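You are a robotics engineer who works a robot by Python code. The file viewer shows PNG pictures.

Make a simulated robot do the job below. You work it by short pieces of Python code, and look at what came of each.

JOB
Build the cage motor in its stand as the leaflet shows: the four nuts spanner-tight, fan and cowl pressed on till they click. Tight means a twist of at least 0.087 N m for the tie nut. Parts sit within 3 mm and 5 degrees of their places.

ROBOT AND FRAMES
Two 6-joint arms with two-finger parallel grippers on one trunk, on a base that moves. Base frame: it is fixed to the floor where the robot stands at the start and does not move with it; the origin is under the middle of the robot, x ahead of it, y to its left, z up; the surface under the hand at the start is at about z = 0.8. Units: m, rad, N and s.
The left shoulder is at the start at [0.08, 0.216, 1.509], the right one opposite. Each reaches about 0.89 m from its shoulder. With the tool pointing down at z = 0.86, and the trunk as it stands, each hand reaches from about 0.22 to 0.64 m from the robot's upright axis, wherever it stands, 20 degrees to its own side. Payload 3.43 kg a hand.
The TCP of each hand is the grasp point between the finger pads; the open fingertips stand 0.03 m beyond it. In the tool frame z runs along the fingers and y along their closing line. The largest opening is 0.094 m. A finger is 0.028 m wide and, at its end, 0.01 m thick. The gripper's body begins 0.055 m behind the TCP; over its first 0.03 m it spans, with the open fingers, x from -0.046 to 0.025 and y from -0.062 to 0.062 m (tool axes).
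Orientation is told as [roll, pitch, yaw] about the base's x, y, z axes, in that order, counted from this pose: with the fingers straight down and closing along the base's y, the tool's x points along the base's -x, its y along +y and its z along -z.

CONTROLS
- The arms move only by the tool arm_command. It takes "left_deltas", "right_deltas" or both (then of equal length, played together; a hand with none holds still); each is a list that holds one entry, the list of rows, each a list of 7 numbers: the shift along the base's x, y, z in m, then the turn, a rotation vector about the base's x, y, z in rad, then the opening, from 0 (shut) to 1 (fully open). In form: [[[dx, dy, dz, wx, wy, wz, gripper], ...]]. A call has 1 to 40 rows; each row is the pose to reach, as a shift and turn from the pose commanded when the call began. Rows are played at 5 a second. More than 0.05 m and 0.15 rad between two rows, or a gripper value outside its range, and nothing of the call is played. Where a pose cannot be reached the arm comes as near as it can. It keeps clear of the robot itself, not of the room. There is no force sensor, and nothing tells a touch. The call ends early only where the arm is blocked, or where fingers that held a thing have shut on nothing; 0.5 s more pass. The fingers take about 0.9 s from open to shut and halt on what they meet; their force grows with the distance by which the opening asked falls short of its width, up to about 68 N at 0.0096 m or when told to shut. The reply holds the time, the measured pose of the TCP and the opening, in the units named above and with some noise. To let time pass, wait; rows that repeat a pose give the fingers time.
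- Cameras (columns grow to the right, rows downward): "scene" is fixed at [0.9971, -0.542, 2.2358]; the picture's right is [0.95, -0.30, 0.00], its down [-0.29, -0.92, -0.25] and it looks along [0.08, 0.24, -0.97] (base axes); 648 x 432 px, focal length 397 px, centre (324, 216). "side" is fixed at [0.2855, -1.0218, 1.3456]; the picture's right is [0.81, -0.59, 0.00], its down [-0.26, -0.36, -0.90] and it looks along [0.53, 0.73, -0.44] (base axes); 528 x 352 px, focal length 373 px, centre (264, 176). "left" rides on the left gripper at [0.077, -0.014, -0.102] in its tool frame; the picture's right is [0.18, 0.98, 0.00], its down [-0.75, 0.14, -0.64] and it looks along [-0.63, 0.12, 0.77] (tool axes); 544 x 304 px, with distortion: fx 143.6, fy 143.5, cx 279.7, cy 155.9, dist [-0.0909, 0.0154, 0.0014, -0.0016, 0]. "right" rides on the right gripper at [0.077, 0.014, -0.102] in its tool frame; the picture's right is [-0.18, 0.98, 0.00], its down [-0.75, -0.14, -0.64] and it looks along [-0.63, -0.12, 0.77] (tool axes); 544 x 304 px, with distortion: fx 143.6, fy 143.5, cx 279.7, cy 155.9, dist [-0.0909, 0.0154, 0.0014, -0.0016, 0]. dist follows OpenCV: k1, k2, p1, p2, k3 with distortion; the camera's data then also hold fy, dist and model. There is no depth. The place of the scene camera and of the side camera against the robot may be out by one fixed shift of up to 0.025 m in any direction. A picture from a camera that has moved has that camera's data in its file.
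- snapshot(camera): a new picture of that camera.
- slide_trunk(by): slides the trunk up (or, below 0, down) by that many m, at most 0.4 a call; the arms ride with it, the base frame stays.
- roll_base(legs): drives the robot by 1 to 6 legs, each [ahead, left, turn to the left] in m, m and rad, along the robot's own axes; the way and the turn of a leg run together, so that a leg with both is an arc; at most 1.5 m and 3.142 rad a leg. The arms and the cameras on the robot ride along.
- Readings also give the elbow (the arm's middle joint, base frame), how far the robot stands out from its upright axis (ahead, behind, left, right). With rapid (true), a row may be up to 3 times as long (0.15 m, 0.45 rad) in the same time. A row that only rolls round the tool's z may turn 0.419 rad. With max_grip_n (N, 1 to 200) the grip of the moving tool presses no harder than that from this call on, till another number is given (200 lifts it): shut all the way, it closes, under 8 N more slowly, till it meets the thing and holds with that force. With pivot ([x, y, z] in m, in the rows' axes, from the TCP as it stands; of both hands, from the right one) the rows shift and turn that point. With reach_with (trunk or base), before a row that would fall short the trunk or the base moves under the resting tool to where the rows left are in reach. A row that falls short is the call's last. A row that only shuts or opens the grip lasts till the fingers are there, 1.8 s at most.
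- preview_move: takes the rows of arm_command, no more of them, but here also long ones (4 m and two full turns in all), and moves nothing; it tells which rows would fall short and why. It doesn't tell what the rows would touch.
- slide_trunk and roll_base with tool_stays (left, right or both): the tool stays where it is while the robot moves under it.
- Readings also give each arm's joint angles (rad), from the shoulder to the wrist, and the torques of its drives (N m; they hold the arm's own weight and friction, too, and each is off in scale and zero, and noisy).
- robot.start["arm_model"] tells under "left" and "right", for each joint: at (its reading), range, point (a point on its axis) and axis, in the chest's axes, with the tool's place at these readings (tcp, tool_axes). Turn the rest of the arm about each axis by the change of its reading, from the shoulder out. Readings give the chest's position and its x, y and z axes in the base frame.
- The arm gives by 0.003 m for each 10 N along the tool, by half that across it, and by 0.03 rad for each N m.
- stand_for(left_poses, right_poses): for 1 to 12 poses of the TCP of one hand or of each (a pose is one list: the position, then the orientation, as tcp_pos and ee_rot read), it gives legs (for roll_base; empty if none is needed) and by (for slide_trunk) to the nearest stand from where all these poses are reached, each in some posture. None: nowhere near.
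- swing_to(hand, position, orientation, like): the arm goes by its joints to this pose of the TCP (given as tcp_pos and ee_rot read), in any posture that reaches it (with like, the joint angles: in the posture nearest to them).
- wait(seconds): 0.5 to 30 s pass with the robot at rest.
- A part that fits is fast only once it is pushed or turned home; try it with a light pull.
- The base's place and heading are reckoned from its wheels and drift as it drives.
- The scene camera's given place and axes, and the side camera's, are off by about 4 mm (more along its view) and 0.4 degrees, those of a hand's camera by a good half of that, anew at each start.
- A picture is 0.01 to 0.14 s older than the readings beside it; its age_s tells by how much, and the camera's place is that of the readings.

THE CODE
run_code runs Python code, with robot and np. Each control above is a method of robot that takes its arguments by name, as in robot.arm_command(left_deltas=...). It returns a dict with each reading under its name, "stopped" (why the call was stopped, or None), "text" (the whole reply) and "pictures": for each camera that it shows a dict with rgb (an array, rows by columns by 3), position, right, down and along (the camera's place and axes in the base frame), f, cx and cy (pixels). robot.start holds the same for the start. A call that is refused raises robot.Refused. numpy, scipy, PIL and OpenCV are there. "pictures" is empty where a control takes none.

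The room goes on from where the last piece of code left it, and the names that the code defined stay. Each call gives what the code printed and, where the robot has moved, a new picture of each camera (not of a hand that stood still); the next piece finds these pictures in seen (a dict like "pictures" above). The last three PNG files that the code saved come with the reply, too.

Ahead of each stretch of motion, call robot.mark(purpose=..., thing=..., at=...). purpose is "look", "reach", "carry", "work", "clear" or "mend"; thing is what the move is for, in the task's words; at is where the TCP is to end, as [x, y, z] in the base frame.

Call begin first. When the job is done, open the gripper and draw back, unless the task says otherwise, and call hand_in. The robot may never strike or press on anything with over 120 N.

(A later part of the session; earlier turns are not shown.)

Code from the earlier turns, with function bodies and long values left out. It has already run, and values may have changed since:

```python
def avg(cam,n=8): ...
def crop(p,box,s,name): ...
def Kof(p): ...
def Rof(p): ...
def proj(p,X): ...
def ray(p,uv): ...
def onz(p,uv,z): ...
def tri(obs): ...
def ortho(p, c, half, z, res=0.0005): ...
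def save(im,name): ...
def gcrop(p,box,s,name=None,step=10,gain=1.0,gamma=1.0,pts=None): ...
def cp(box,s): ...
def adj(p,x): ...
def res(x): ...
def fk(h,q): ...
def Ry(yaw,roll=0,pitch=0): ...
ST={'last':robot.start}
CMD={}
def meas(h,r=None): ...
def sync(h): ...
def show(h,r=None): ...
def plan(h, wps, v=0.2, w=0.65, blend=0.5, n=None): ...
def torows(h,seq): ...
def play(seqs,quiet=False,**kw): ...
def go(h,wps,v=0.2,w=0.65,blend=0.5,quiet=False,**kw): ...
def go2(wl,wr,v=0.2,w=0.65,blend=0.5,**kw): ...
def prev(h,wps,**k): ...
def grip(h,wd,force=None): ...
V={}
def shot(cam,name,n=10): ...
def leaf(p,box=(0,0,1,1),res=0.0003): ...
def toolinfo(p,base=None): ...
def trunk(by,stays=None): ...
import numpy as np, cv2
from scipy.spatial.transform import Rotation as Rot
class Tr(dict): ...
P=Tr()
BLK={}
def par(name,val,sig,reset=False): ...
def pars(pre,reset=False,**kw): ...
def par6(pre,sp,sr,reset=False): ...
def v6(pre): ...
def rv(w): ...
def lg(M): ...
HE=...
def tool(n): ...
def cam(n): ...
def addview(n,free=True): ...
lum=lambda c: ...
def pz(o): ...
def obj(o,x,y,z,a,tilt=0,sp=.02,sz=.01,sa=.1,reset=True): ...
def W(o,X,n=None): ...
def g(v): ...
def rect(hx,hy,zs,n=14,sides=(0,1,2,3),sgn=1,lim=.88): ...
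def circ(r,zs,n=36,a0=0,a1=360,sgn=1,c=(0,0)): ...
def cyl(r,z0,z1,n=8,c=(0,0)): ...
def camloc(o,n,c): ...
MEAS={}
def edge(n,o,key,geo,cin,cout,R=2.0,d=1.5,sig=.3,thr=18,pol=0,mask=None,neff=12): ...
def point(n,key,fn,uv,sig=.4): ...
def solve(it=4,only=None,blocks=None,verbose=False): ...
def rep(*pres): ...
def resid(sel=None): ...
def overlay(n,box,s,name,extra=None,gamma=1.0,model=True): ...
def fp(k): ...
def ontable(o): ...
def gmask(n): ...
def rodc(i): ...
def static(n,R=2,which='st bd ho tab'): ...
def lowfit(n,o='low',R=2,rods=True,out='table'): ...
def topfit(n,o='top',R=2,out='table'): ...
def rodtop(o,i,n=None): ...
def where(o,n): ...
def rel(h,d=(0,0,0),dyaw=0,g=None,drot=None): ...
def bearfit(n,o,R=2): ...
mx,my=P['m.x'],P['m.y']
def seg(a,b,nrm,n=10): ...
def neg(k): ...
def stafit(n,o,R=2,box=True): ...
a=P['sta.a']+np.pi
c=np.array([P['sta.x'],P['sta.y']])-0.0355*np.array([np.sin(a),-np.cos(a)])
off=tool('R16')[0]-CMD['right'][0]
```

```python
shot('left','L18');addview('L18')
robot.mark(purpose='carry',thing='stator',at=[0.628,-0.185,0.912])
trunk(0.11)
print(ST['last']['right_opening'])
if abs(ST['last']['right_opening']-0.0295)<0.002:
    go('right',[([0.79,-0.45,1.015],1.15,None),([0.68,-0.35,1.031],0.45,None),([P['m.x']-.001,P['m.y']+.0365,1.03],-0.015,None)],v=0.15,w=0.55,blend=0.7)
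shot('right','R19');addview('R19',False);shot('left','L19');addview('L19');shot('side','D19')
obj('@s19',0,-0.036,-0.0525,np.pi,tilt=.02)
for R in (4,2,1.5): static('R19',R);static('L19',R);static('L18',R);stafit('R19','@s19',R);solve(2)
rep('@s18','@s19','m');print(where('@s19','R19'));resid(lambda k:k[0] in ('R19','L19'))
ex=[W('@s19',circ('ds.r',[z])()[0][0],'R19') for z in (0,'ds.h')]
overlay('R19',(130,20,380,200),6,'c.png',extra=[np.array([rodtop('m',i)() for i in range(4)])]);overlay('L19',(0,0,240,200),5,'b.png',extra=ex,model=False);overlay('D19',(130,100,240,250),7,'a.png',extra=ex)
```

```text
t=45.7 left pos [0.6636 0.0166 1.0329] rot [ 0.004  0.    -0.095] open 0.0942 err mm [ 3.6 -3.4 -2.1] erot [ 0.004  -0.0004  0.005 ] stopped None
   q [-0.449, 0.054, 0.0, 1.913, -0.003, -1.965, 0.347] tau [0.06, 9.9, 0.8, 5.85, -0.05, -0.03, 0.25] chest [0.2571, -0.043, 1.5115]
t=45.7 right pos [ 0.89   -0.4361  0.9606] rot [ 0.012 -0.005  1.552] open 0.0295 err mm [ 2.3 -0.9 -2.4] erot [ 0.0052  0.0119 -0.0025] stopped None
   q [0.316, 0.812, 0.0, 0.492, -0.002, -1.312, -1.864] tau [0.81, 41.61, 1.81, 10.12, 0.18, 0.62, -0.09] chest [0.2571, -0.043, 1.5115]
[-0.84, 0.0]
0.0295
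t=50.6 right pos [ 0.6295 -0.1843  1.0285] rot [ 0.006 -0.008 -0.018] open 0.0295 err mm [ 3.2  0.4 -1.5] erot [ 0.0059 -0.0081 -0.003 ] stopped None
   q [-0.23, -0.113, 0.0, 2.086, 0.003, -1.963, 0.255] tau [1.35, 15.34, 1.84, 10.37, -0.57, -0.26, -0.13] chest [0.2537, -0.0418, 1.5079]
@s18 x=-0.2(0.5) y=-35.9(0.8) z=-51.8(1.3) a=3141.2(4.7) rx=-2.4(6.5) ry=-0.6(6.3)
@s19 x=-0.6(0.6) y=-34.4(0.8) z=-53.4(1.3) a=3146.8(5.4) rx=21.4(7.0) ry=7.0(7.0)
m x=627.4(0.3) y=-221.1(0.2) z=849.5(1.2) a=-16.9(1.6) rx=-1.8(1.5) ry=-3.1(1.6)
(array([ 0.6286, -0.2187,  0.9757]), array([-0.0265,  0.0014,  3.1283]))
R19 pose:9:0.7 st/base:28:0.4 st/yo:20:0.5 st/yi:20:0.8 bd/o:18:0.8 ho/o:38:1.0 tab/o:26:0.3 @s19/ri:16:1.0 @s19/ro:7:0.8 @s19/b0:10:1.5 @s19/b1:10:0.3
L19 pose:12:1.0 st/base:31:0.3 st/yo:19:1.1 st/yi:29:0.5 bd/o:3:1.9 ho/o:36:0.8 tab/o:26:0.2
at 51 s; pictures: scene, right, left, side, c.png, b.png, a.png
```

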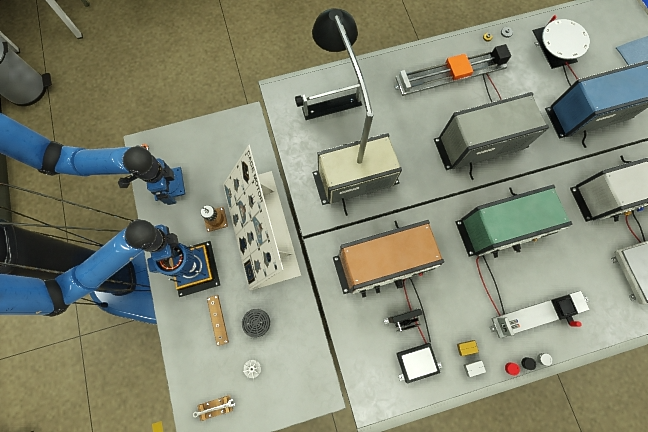

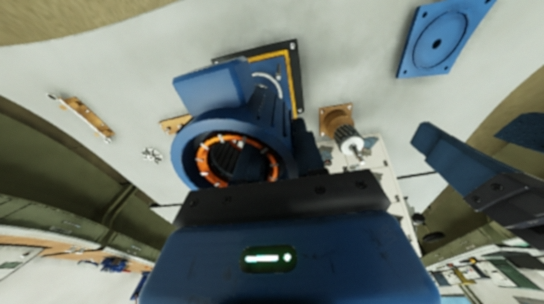

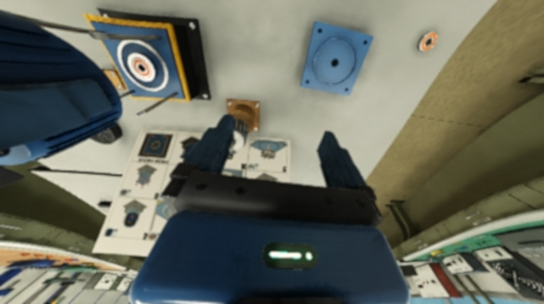

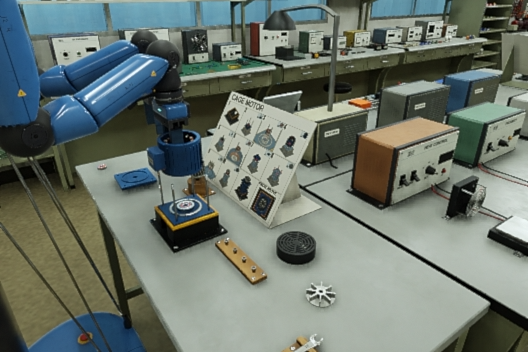

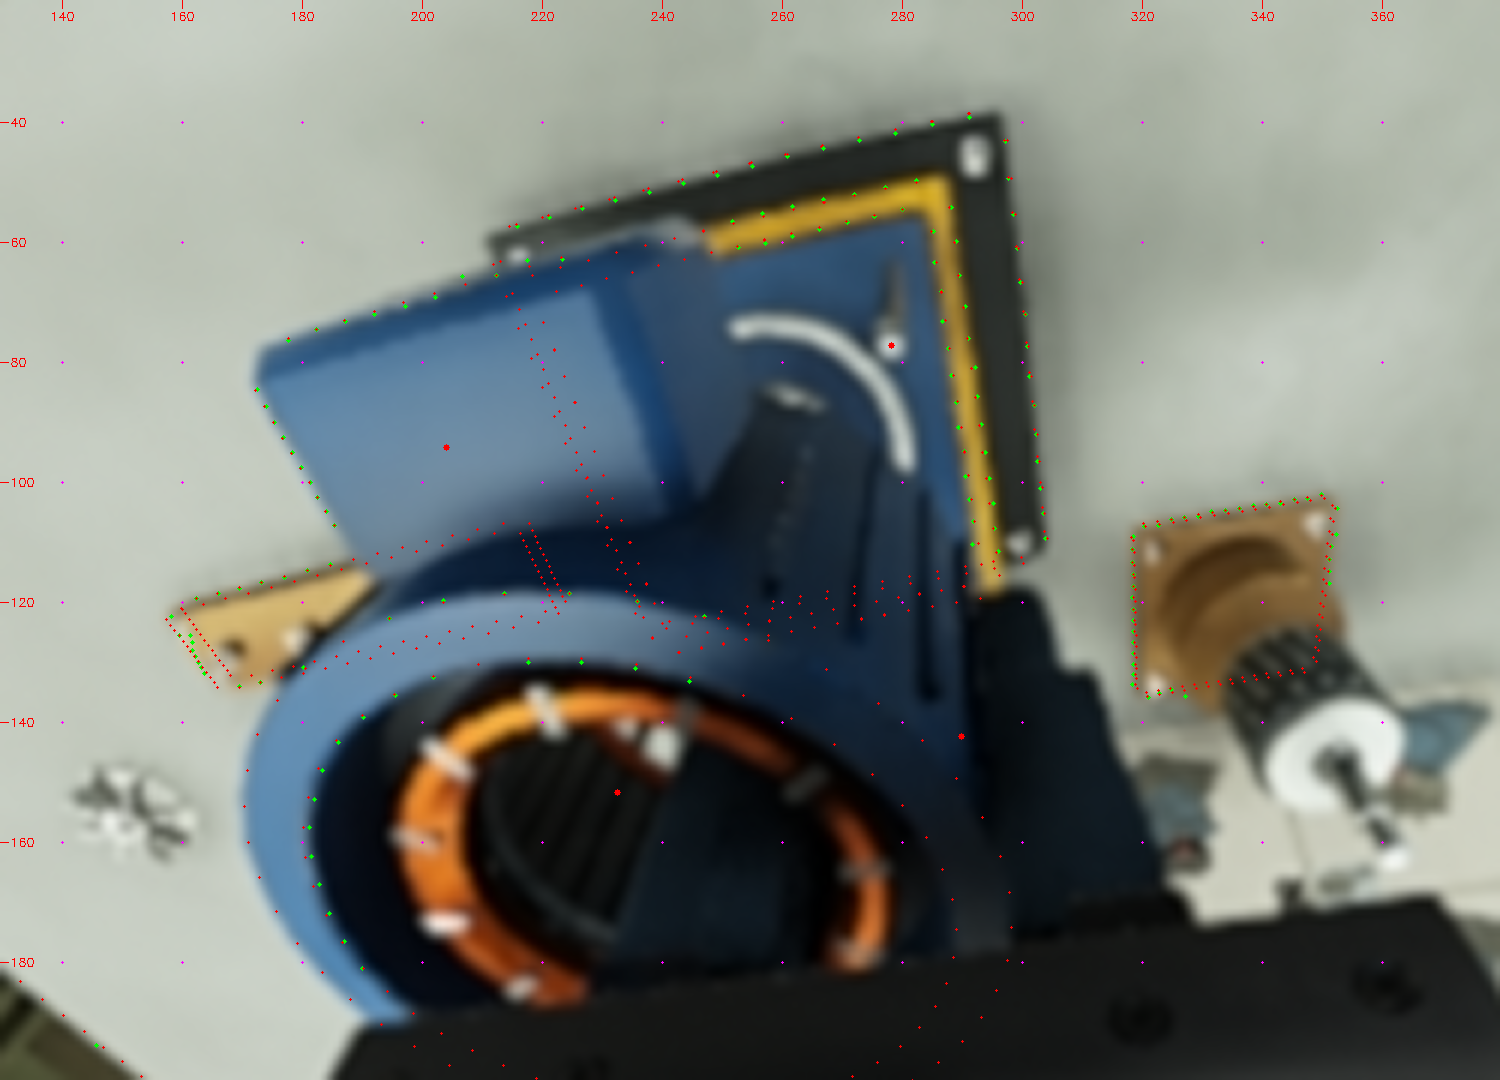

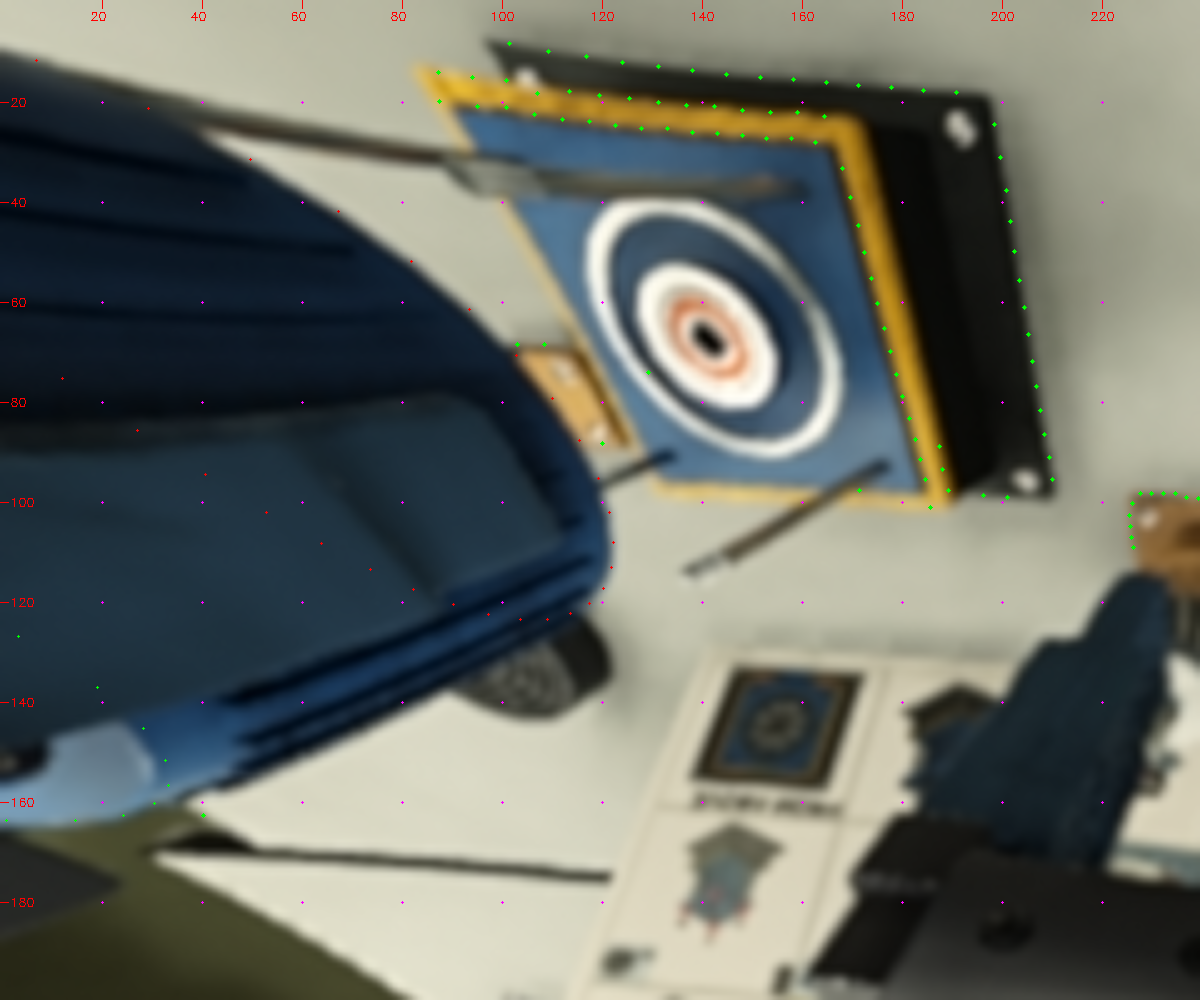

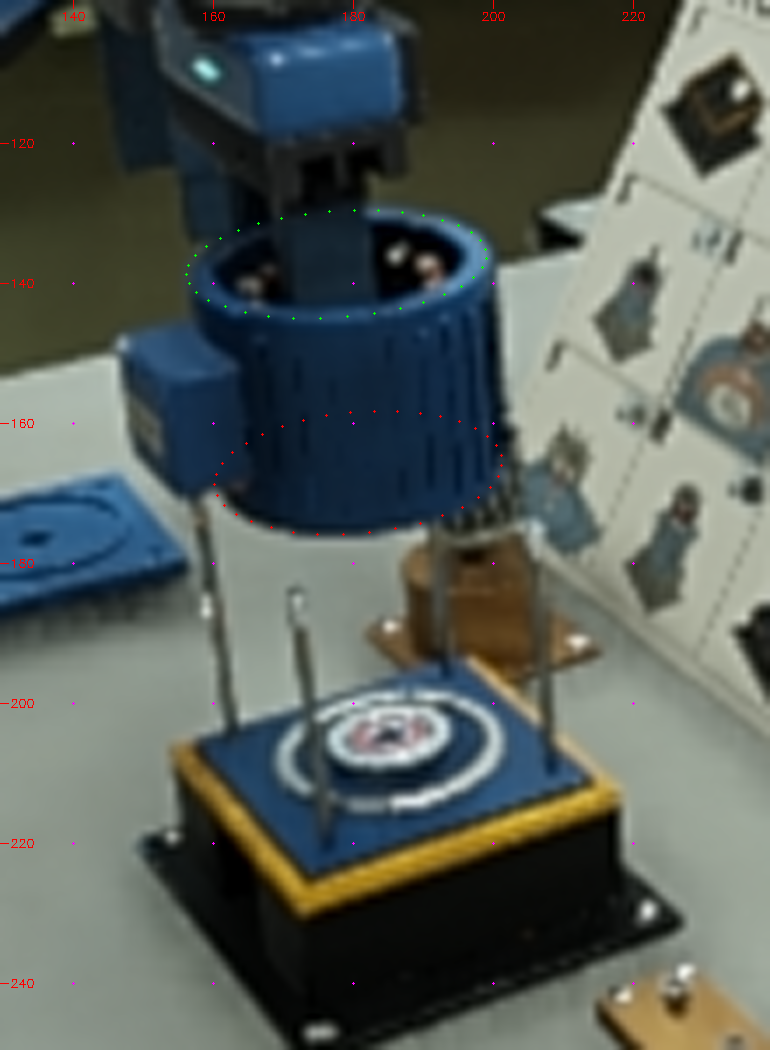

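```python
def aim(h,cur,tgt,drot=(0,0,0),g=None):
    # command that brings the held point now at cur to tgt, turning by drot about it
    dR=Rot.from_rotvec(drot)
    return (np.array(tgt)+dR.apply(CMD[h][0]-cur),dR*CMD[h][1],g)
cur=where('@s19','R19')[0];mx,my=P['m.x'],P['m.y']
dr=(-0.023,0.002,-0.003)
go('right',[aim('right',cur,[mx,my,0.962],dr),aim('right',cur,[mx,my,0.870],dr)],v=0.06)
shot('right','R20');addview('R20',False);shot('left','L20');addview('L20');shot('side','D20')
obj('@s20',0,-0.0345,-0.0535,np.pi,tilt=.03);P['@s20.rx']=.02
for R in (3,1.5): static('R20',R);static('L20',R);stafit('R20','@s20',R);solve(2)
rep('@s19','@s20','m');print(where('@s20','R20'),where('@s19','R20'));resid(lambda k:k[0] in ('R20','L20'))
ex=[W('@s20',circ('ds.r',[z])()[0][0],'R20') for z in (0,'ds.h')]
overlay('R20',(130,20,380,200),6,'c.png',extra=ex,model=False);overlay('L20',(40,0,240,150),7,'b.png',extra=ex,model=False);overlay('D20',(140,150,230,250),10,'a.png',extra=ex)
```

```text
t=54.1 right pos [ 0.628  -0.1857  0.9229] rot [-0.02   0.003 -0.014] open 0.0295 err mm [ 2.8  0.1 -0.6] erot [0.0031 0.0013 0.004 ] stopped None
   q [-0.243, -0.145, 0.0, 1.784, -0.021, -1.644, 0.258] tau [0.55, 14.66, 1.82, 10.37, -0.98, -0.4, -0.04] chest [0.2536, -0.0417, 1.5079]
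@s19 x=-0.5(0.6) y=-34.3(0.8) z=-53.3(1.3) a=3146.4(5.3) rx=22.5(7.0) ry=5.6(6.9)
@s20 x=-0.4(0.6) y=-34.8(0.8) z=-53.7(1.3) a=3141.5(4.9) rx=20.6(7.0) ry=6.2(6.8)
m x=627.4(0.3) y=-221.0(0.2) z=849.5(1.1) a=-17.1(1.6) rx=-1.9(1.5) ry=-3.2(1.5)
(array([ 0.6263, -0.222 ,  0.8705]), array([ 0.0002, -0.0083,  3.1272])) (array([ 0.6263, -0.2215,  0.8708]), array([-0.0017, -0.0077,  3.1322]))
R20 pose:9:0.8 st/base:25:0.6 st/yo:11:1.2 st/yi:9:0.8 bd/o:15:0.9 ho/o:42:0.8 @s20/ri:17:1.2 @s20/ro:11:0.8 @s20/b0:10:0.6 @s20/b1:10:0.3
L20 pose:12:0.9 st/base:24:0.3 st/yo:5:1.0 st/yi:17:0.5 ho/o:36:0.7 tab/o:25:0.2
at 54 s; pictures: scene, right, side, c.png, b.png, a.png
```

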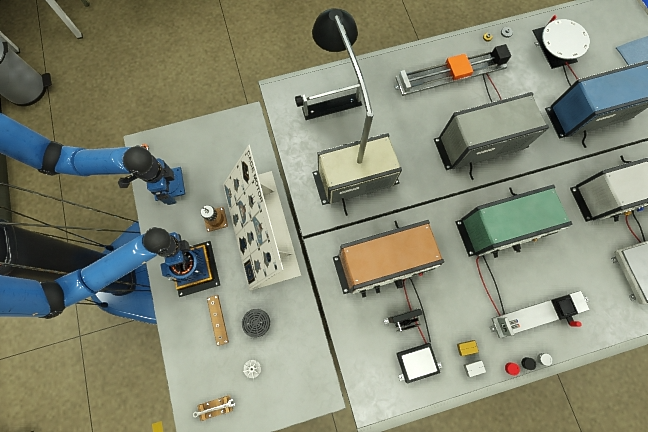

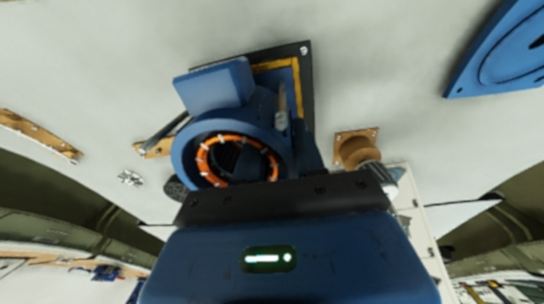

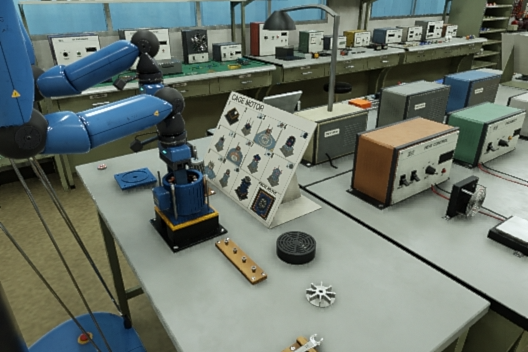

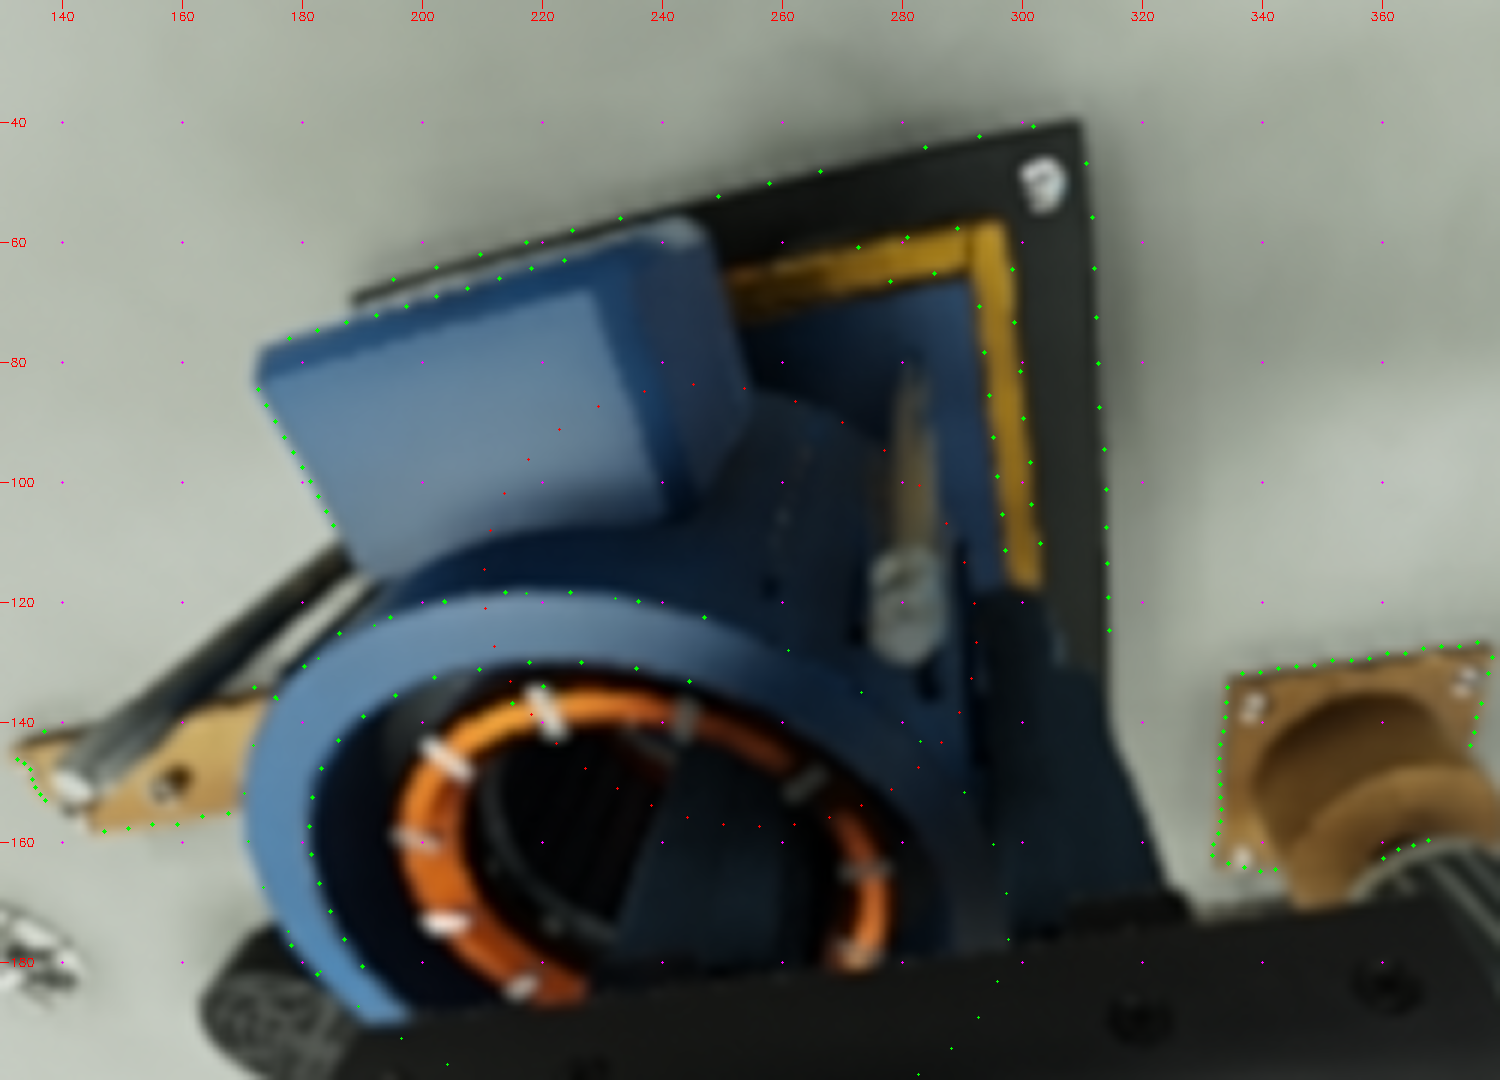

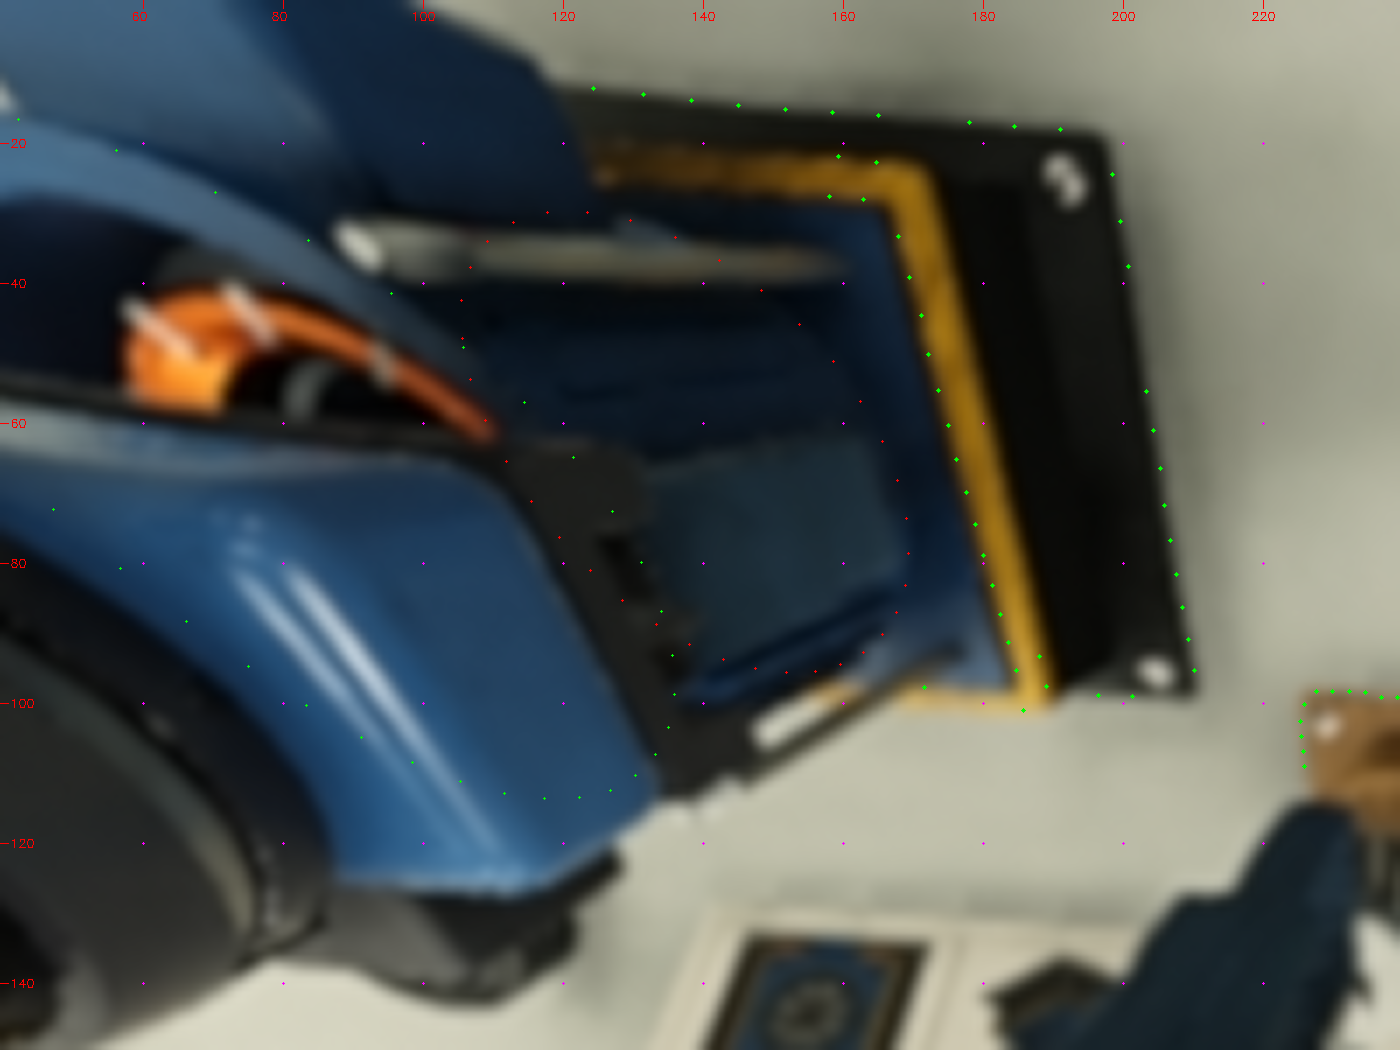

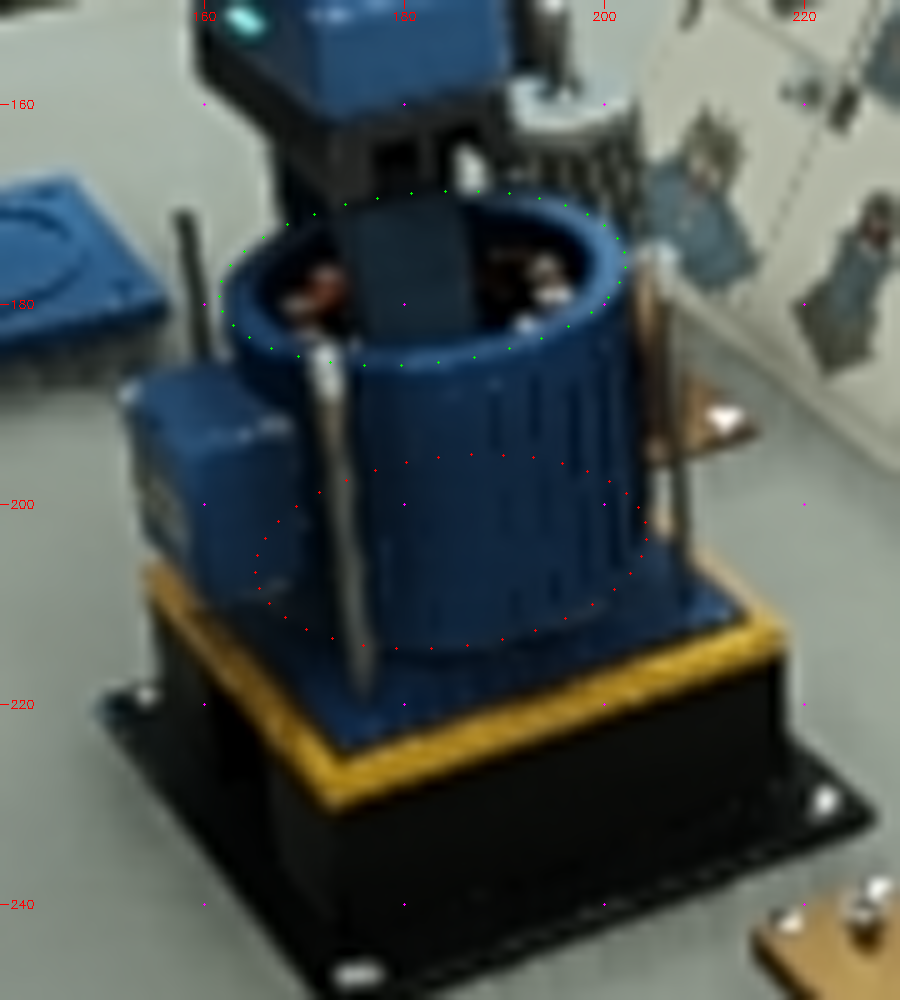

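```python
go('right',[rel('right',(.001,.0008,-.004)),rel('right',(.001,.0008,-.0135))],v=0.012)
shot('right','R21');addview('R21',False)
obj('@s21',0,-0.0345,-0.0535,np.pi,tilt=.03);P['@s21.rx']=.02
for R in (3,1.5): static('R21',R);stafit('R21','@s21',R);solve(2)
rep('@s21','m');print(where('@s21','R21'))
```

```text
t=55.9 right pos [ 0.6281 -0.1844  0.9127] rot [-0.024  0.002 -0.014] open 0.0295 err mm [1.9 0.6 2.7] erot [-0.001   0.0004  0.004 ] stopped None
   q [-0.248, -0.14, 0.0, 1.744, -0.023, -1.611, 0.265] tau [-0.32, 12.55, 2.06, 7.69, -0.51, -0.78, -0.04] chest [0.253, -0.041, 1.5092]
@s21 x=-0.1(0.6) y=-34.5(0.8) z=-53.4(1.3) a=3144.7(5.3) rx=23.6(7.1) ry=1.4(7.0)
m x=627.4(0.3) y=-221.0(0.2) z=849.4(1.1) a=-17.1(1.6) rx=-2.1(1.5) ry=-3.2(1.5)
(array([ 0.6272, -0.2205,  0.8606]), array([ 0.0009, -0.0025,  3.131 ]))
at 56 s; pictures: scene, right, side
```

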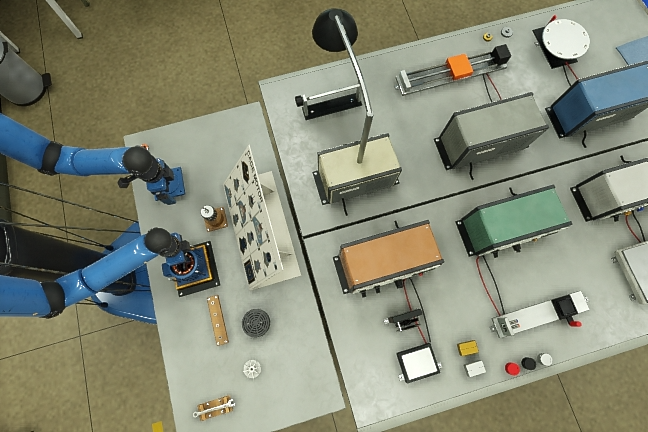

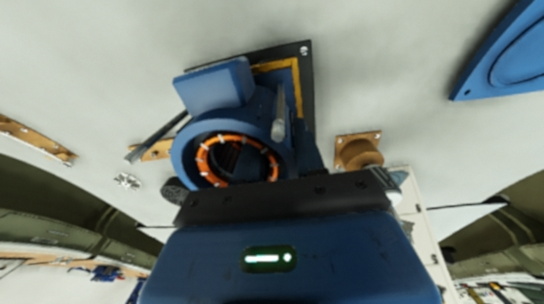

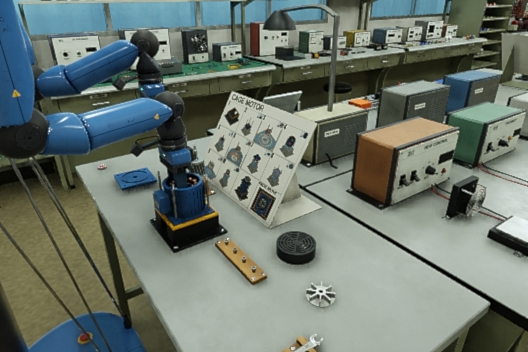

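```python
robot.mark(purpose='clear',thing='stator',at=[0.627,-0.185,1.005])
go('right',[rel('right',(0,0,.002),g=0.046)],v=0.005,blend=0.3,quiet=True)
go('right',[([0.6265,-0.1845,1.005],-0.017,None)],v=0.12)
shot('right','R22');addview('R22');shot('left','L22');addview('L22');shot('side','D22')
obj('sm',mx,my,0.8595,np.pi-.017,tilt=.03)
for R in (3,1.5):
    for n in ['R22','L22']: static(n,R);stafit(n,'sm',R,box=n[0]=='R')
    stafit('D22','sm',1.5);solve(2)
rep('sm','m','ho','p_rotortop')
if abs(P['sm.z']-0.8595)<0.002 and np.hypot(P['sm.rx'],P['sm.ry'])<0.025:
    robot.mark(purpose='reach',thing='rotor',at=[0.74,-0.0637,0.96])
    go2([([0.725,-0.05,1.02],-0.4,0.04),([P['ho.x']-.001,P['ho.y'],1.0],-0.5,0.034)],[([0.665,-0.44,1.02],-0.017,0.03)],v=0.18)
    shot('right','R23');addview('R23');shot('left','L23');addview('L23');shot('side','D23')
    for R in (3,1.5):
        for n in ['R23','L23']: static(n,R);stafit(n,'sm',R,box=False)
        solve(2)
    rep('sm')
    overlay('L23',(210,70,350,190),8,'a.png',model=False)
overlay('R13',(340,110,470,250),8,'b.png',model=False);overlay('D1',(170,135,230,205),14,'c.png',model=False)
```

```text
t=60.3 right pos [ 0.6286 -0.1846  1.0055] rot [-0.001 -0.001 -0.014] open 0.0452 err mm [ 2.1 -0.1  0.5] erot [-0.001 -0.001  0.003] stopped None
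   q [-0.232, -0.124, 0.0, 2.016, -0.002, -1.894, 0.251] tau [0.77, 8.96, 1.99, 4.9, 0.17, -0.13, -0.09] chest [0.2506, -0.0404, 1.5093]
sm x=627.4(0.5) y=-220.5(0.4) z=860.8(1.2) a=3086.9(7.1) rx=4.3(4.4) ry=-2.2(5.5)
m x=627.3(0.3) y=-221.0(0.2) z=849.4(1.1) a=-17.0(1.6) rx=-2.1(1.5) ry=-3.2(1.5)
ho x=739.5(0.3) y=-63.2(0.2) z=800.1(1.1) a=-16.7(2.4)
p_rotortop x=739.1(0.9) y=-63.0(1.0) z=912.3(1.7)
t=62.6 left pos [ 0.7394 -0.0636  0.9992] rot [ 0.001 -0.003 -0.501] open 0.034 err mm [ 0.9 -0.4 -0.8] erot [-0.0006 -0.0031 -0.001 ] stopped None
   q [-0.534, 0.337, 0.0, 1.429, -0.003, -1.765, 0.031] tau [-0.15, 14.45, 0.88, 6.49, -0.09, 0.1, 0.25] chest [0.2509, -0.0406, 1.5093]
t=62.6 right pos [ 0.6665 -0.4409  1.0194] rot [ 0.002 -0.002 -0.016] open 0.0307 err mm [ 1.5 -0.9 -0.6] erot [ 0.002 -0.002  0.001] stopped None
   q [0.51, 0.094, 0.0, 1.824, 0.002, -1.918, -0.49] tau [0.33, 13.13, 1.76, 4.9, 0.03, 0.04, -0.1] chest [0.2509, -0.0406, 1.5093]
sm x=627.6(0.4) y=-220.7(0.3) z=860.6(1.2) a=3085.7(7.0) rx=-0.7(2.8) ry=-6.1(3.5)
at 63 s; pictures: scene, right, left, side, a.png, b.png, c.png
```

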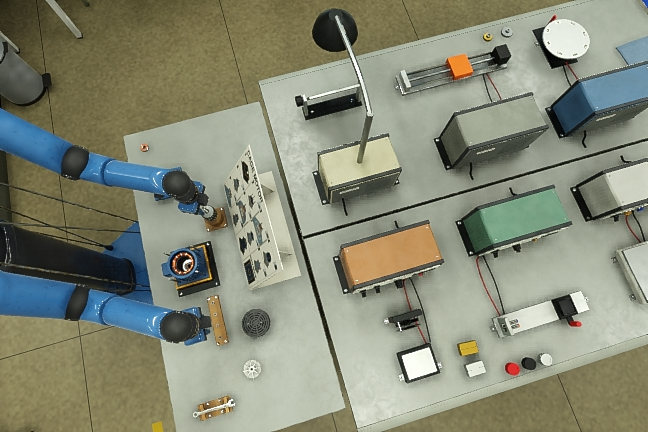

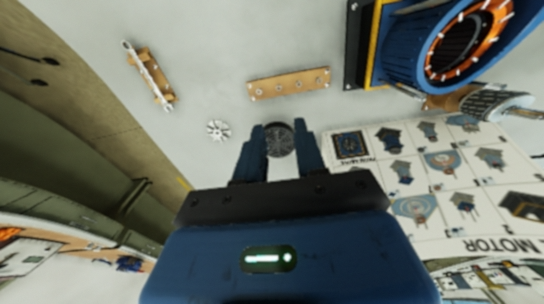

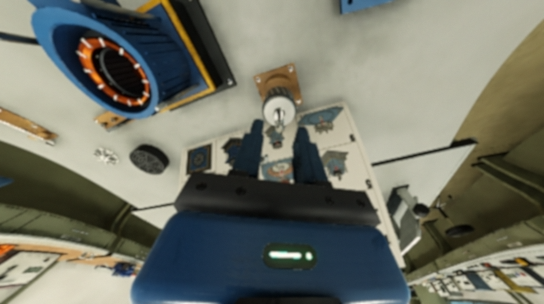

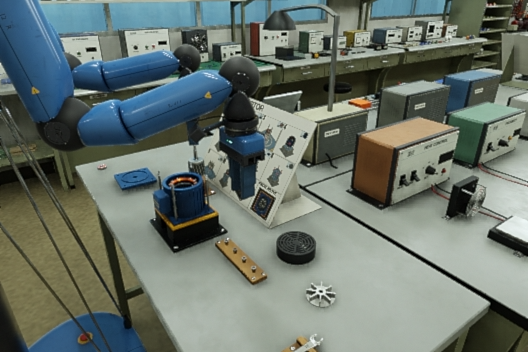

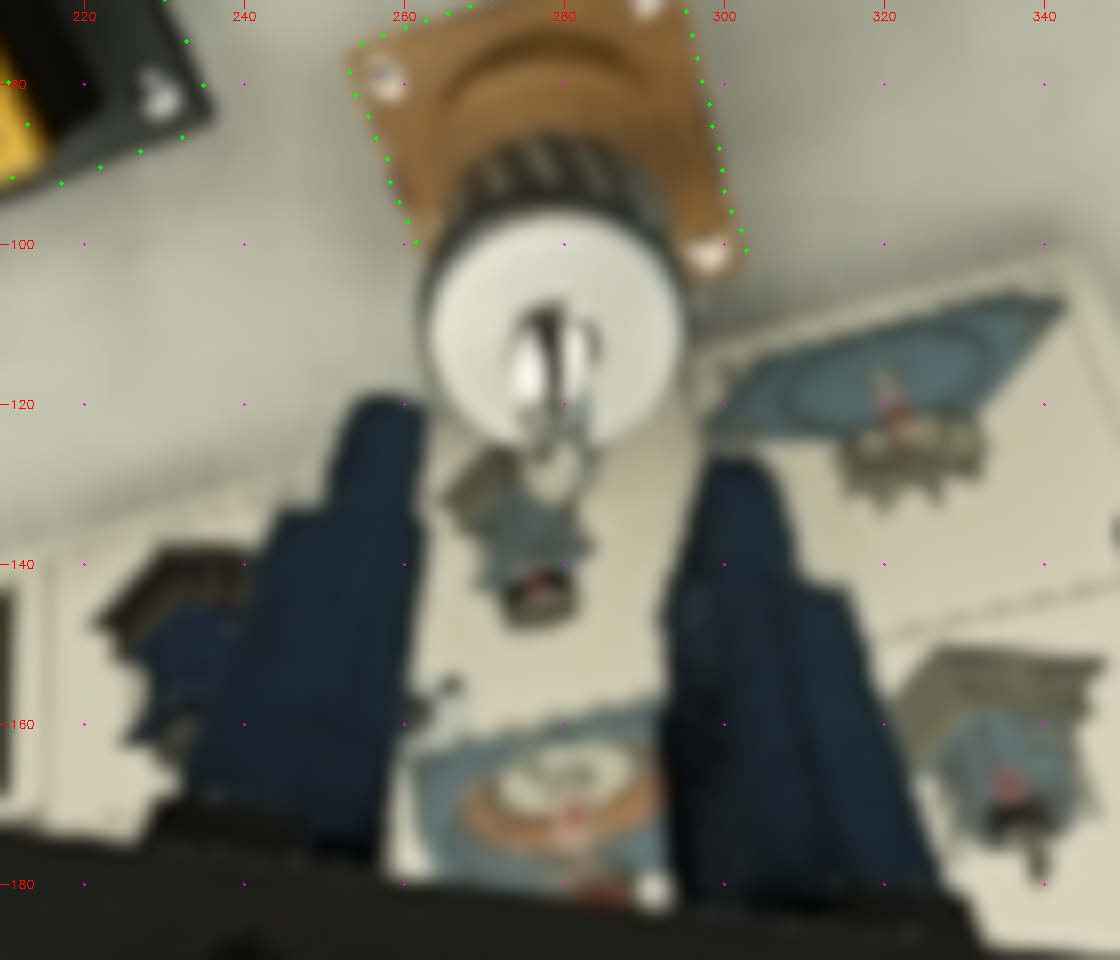

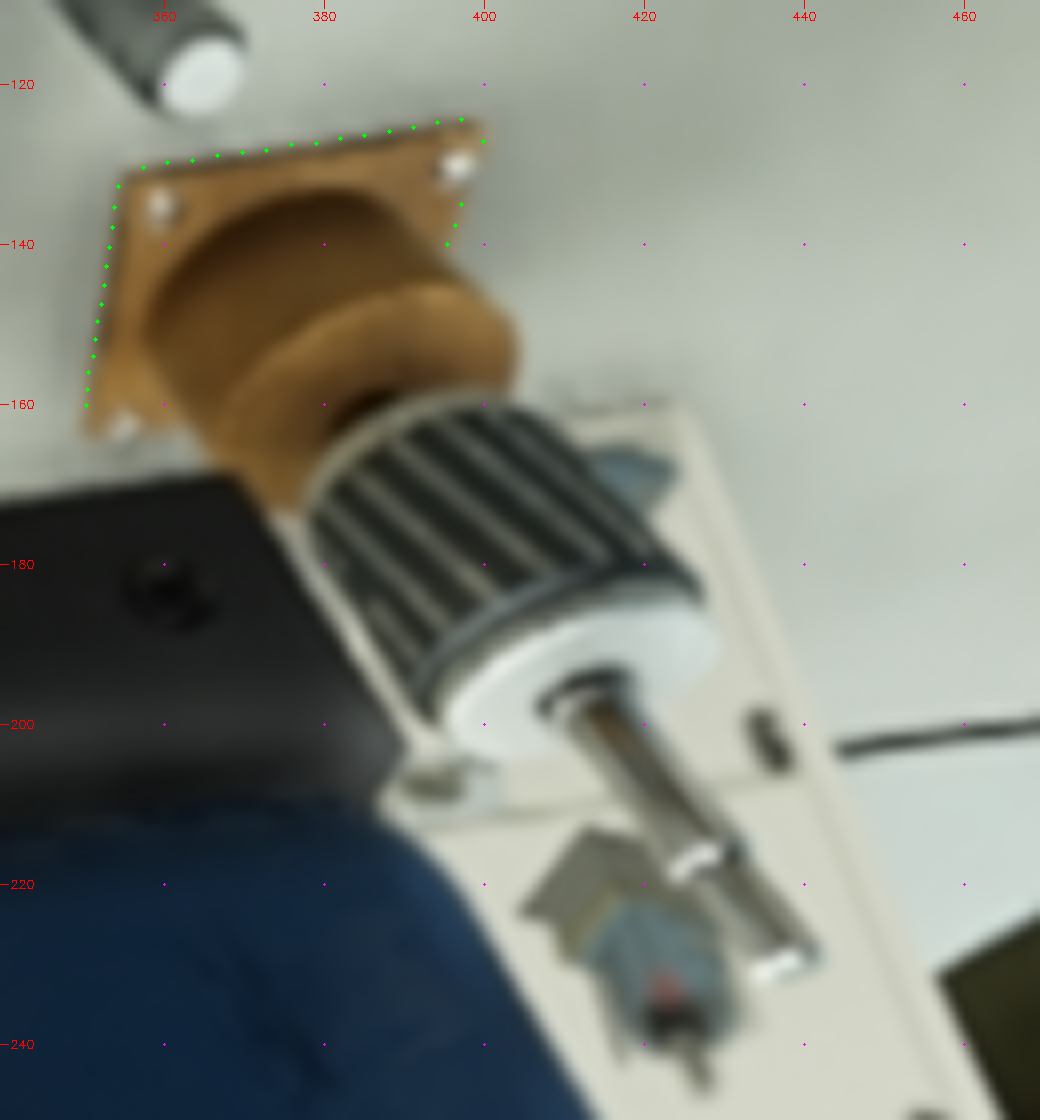

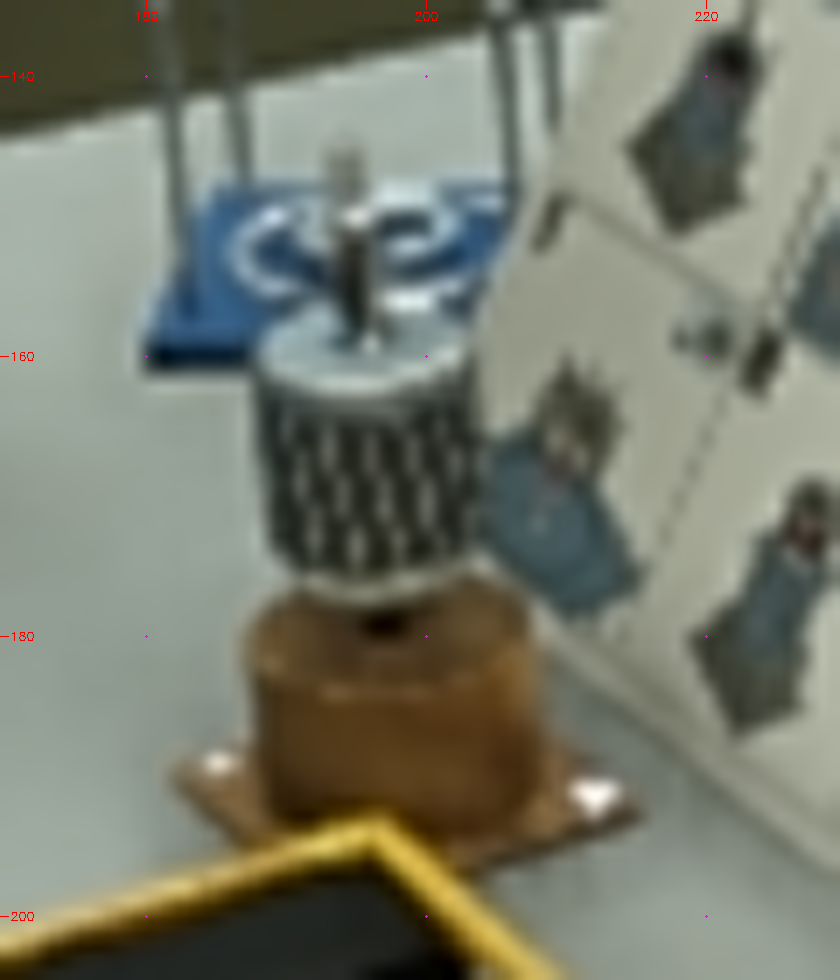

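```python
obj('ro',0.7393,-0.0632,0.912,0)
pars('dr',r=(.0225,.002),R=(.024,.002))
def rotfit(n,o,R=2):
    edge(n,o,'d',circ('dr.r',[0]),'white','dim',pol=-1,R=R,thr=40,mask=gmask(n))
for R in (3,1.5):
    for n in ['L23','R13','R19','L1','R22']: rotfit(n,'ro',R)
    solve(2)
rep('ro','dr');resid(lambda k:k[1]=='ro')
def onaxis(c,uv,xy):
    d=ray(c,uv)[0];t=(np.array(xy)-c['position'][:2])@d[:2]/(d[:2]@d[:2]);return c['position']+t*d
qq=cp((340,110),8)
for u in [(585,703),(702,862),(780,964)]: print(onaxis(cam('R13'),qq(*u),[P['ro.x'],P['ro.y']]))
print(tool('L23')[0]-CMD['left'][0])
bx=lambda a:np.array([[x,y,P['ds.bz']] for x in np.linspace(.05,.074,7) for y in (-.023,.023)]+[[.074,y,P['ds.bz']] for y in np.linspace(-.023,.023,10)])@rv([0,0,a]).T+[P['sm.x'],P['sm.y'],P['sm.z']]
overlay('R22',(170,30,340,180),8,'a.png',model=False,extra=[bx(np.pi-.017)]);overlay('L23',(210,70,350,190),8,'b.png',extra=[W('ro',circ(.005,[.042])()[0][0])])
```

```text
ro x=739.5(0.3) y=-63.0(0.2) z=912.6(1.1) a=-0.2(100.0)
dr r=21.3(0.1) R=24.0(0.0)
L23 ro/d:22:0.8
R13 ro/d:3:0.9
R19 ro/d:21:1.1
L1 ro/d:22:0.7
R22 ro/d:20:0.5
[ 0.7401 -0.0638  0.9153]
[ 0.7403 -0.064   0.9431]
[ 0.7402 -0.064   0.9581]
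[ 0.0007 -0.0004 -0.0006]
at 63 s; pictures: a.png, b.png
```

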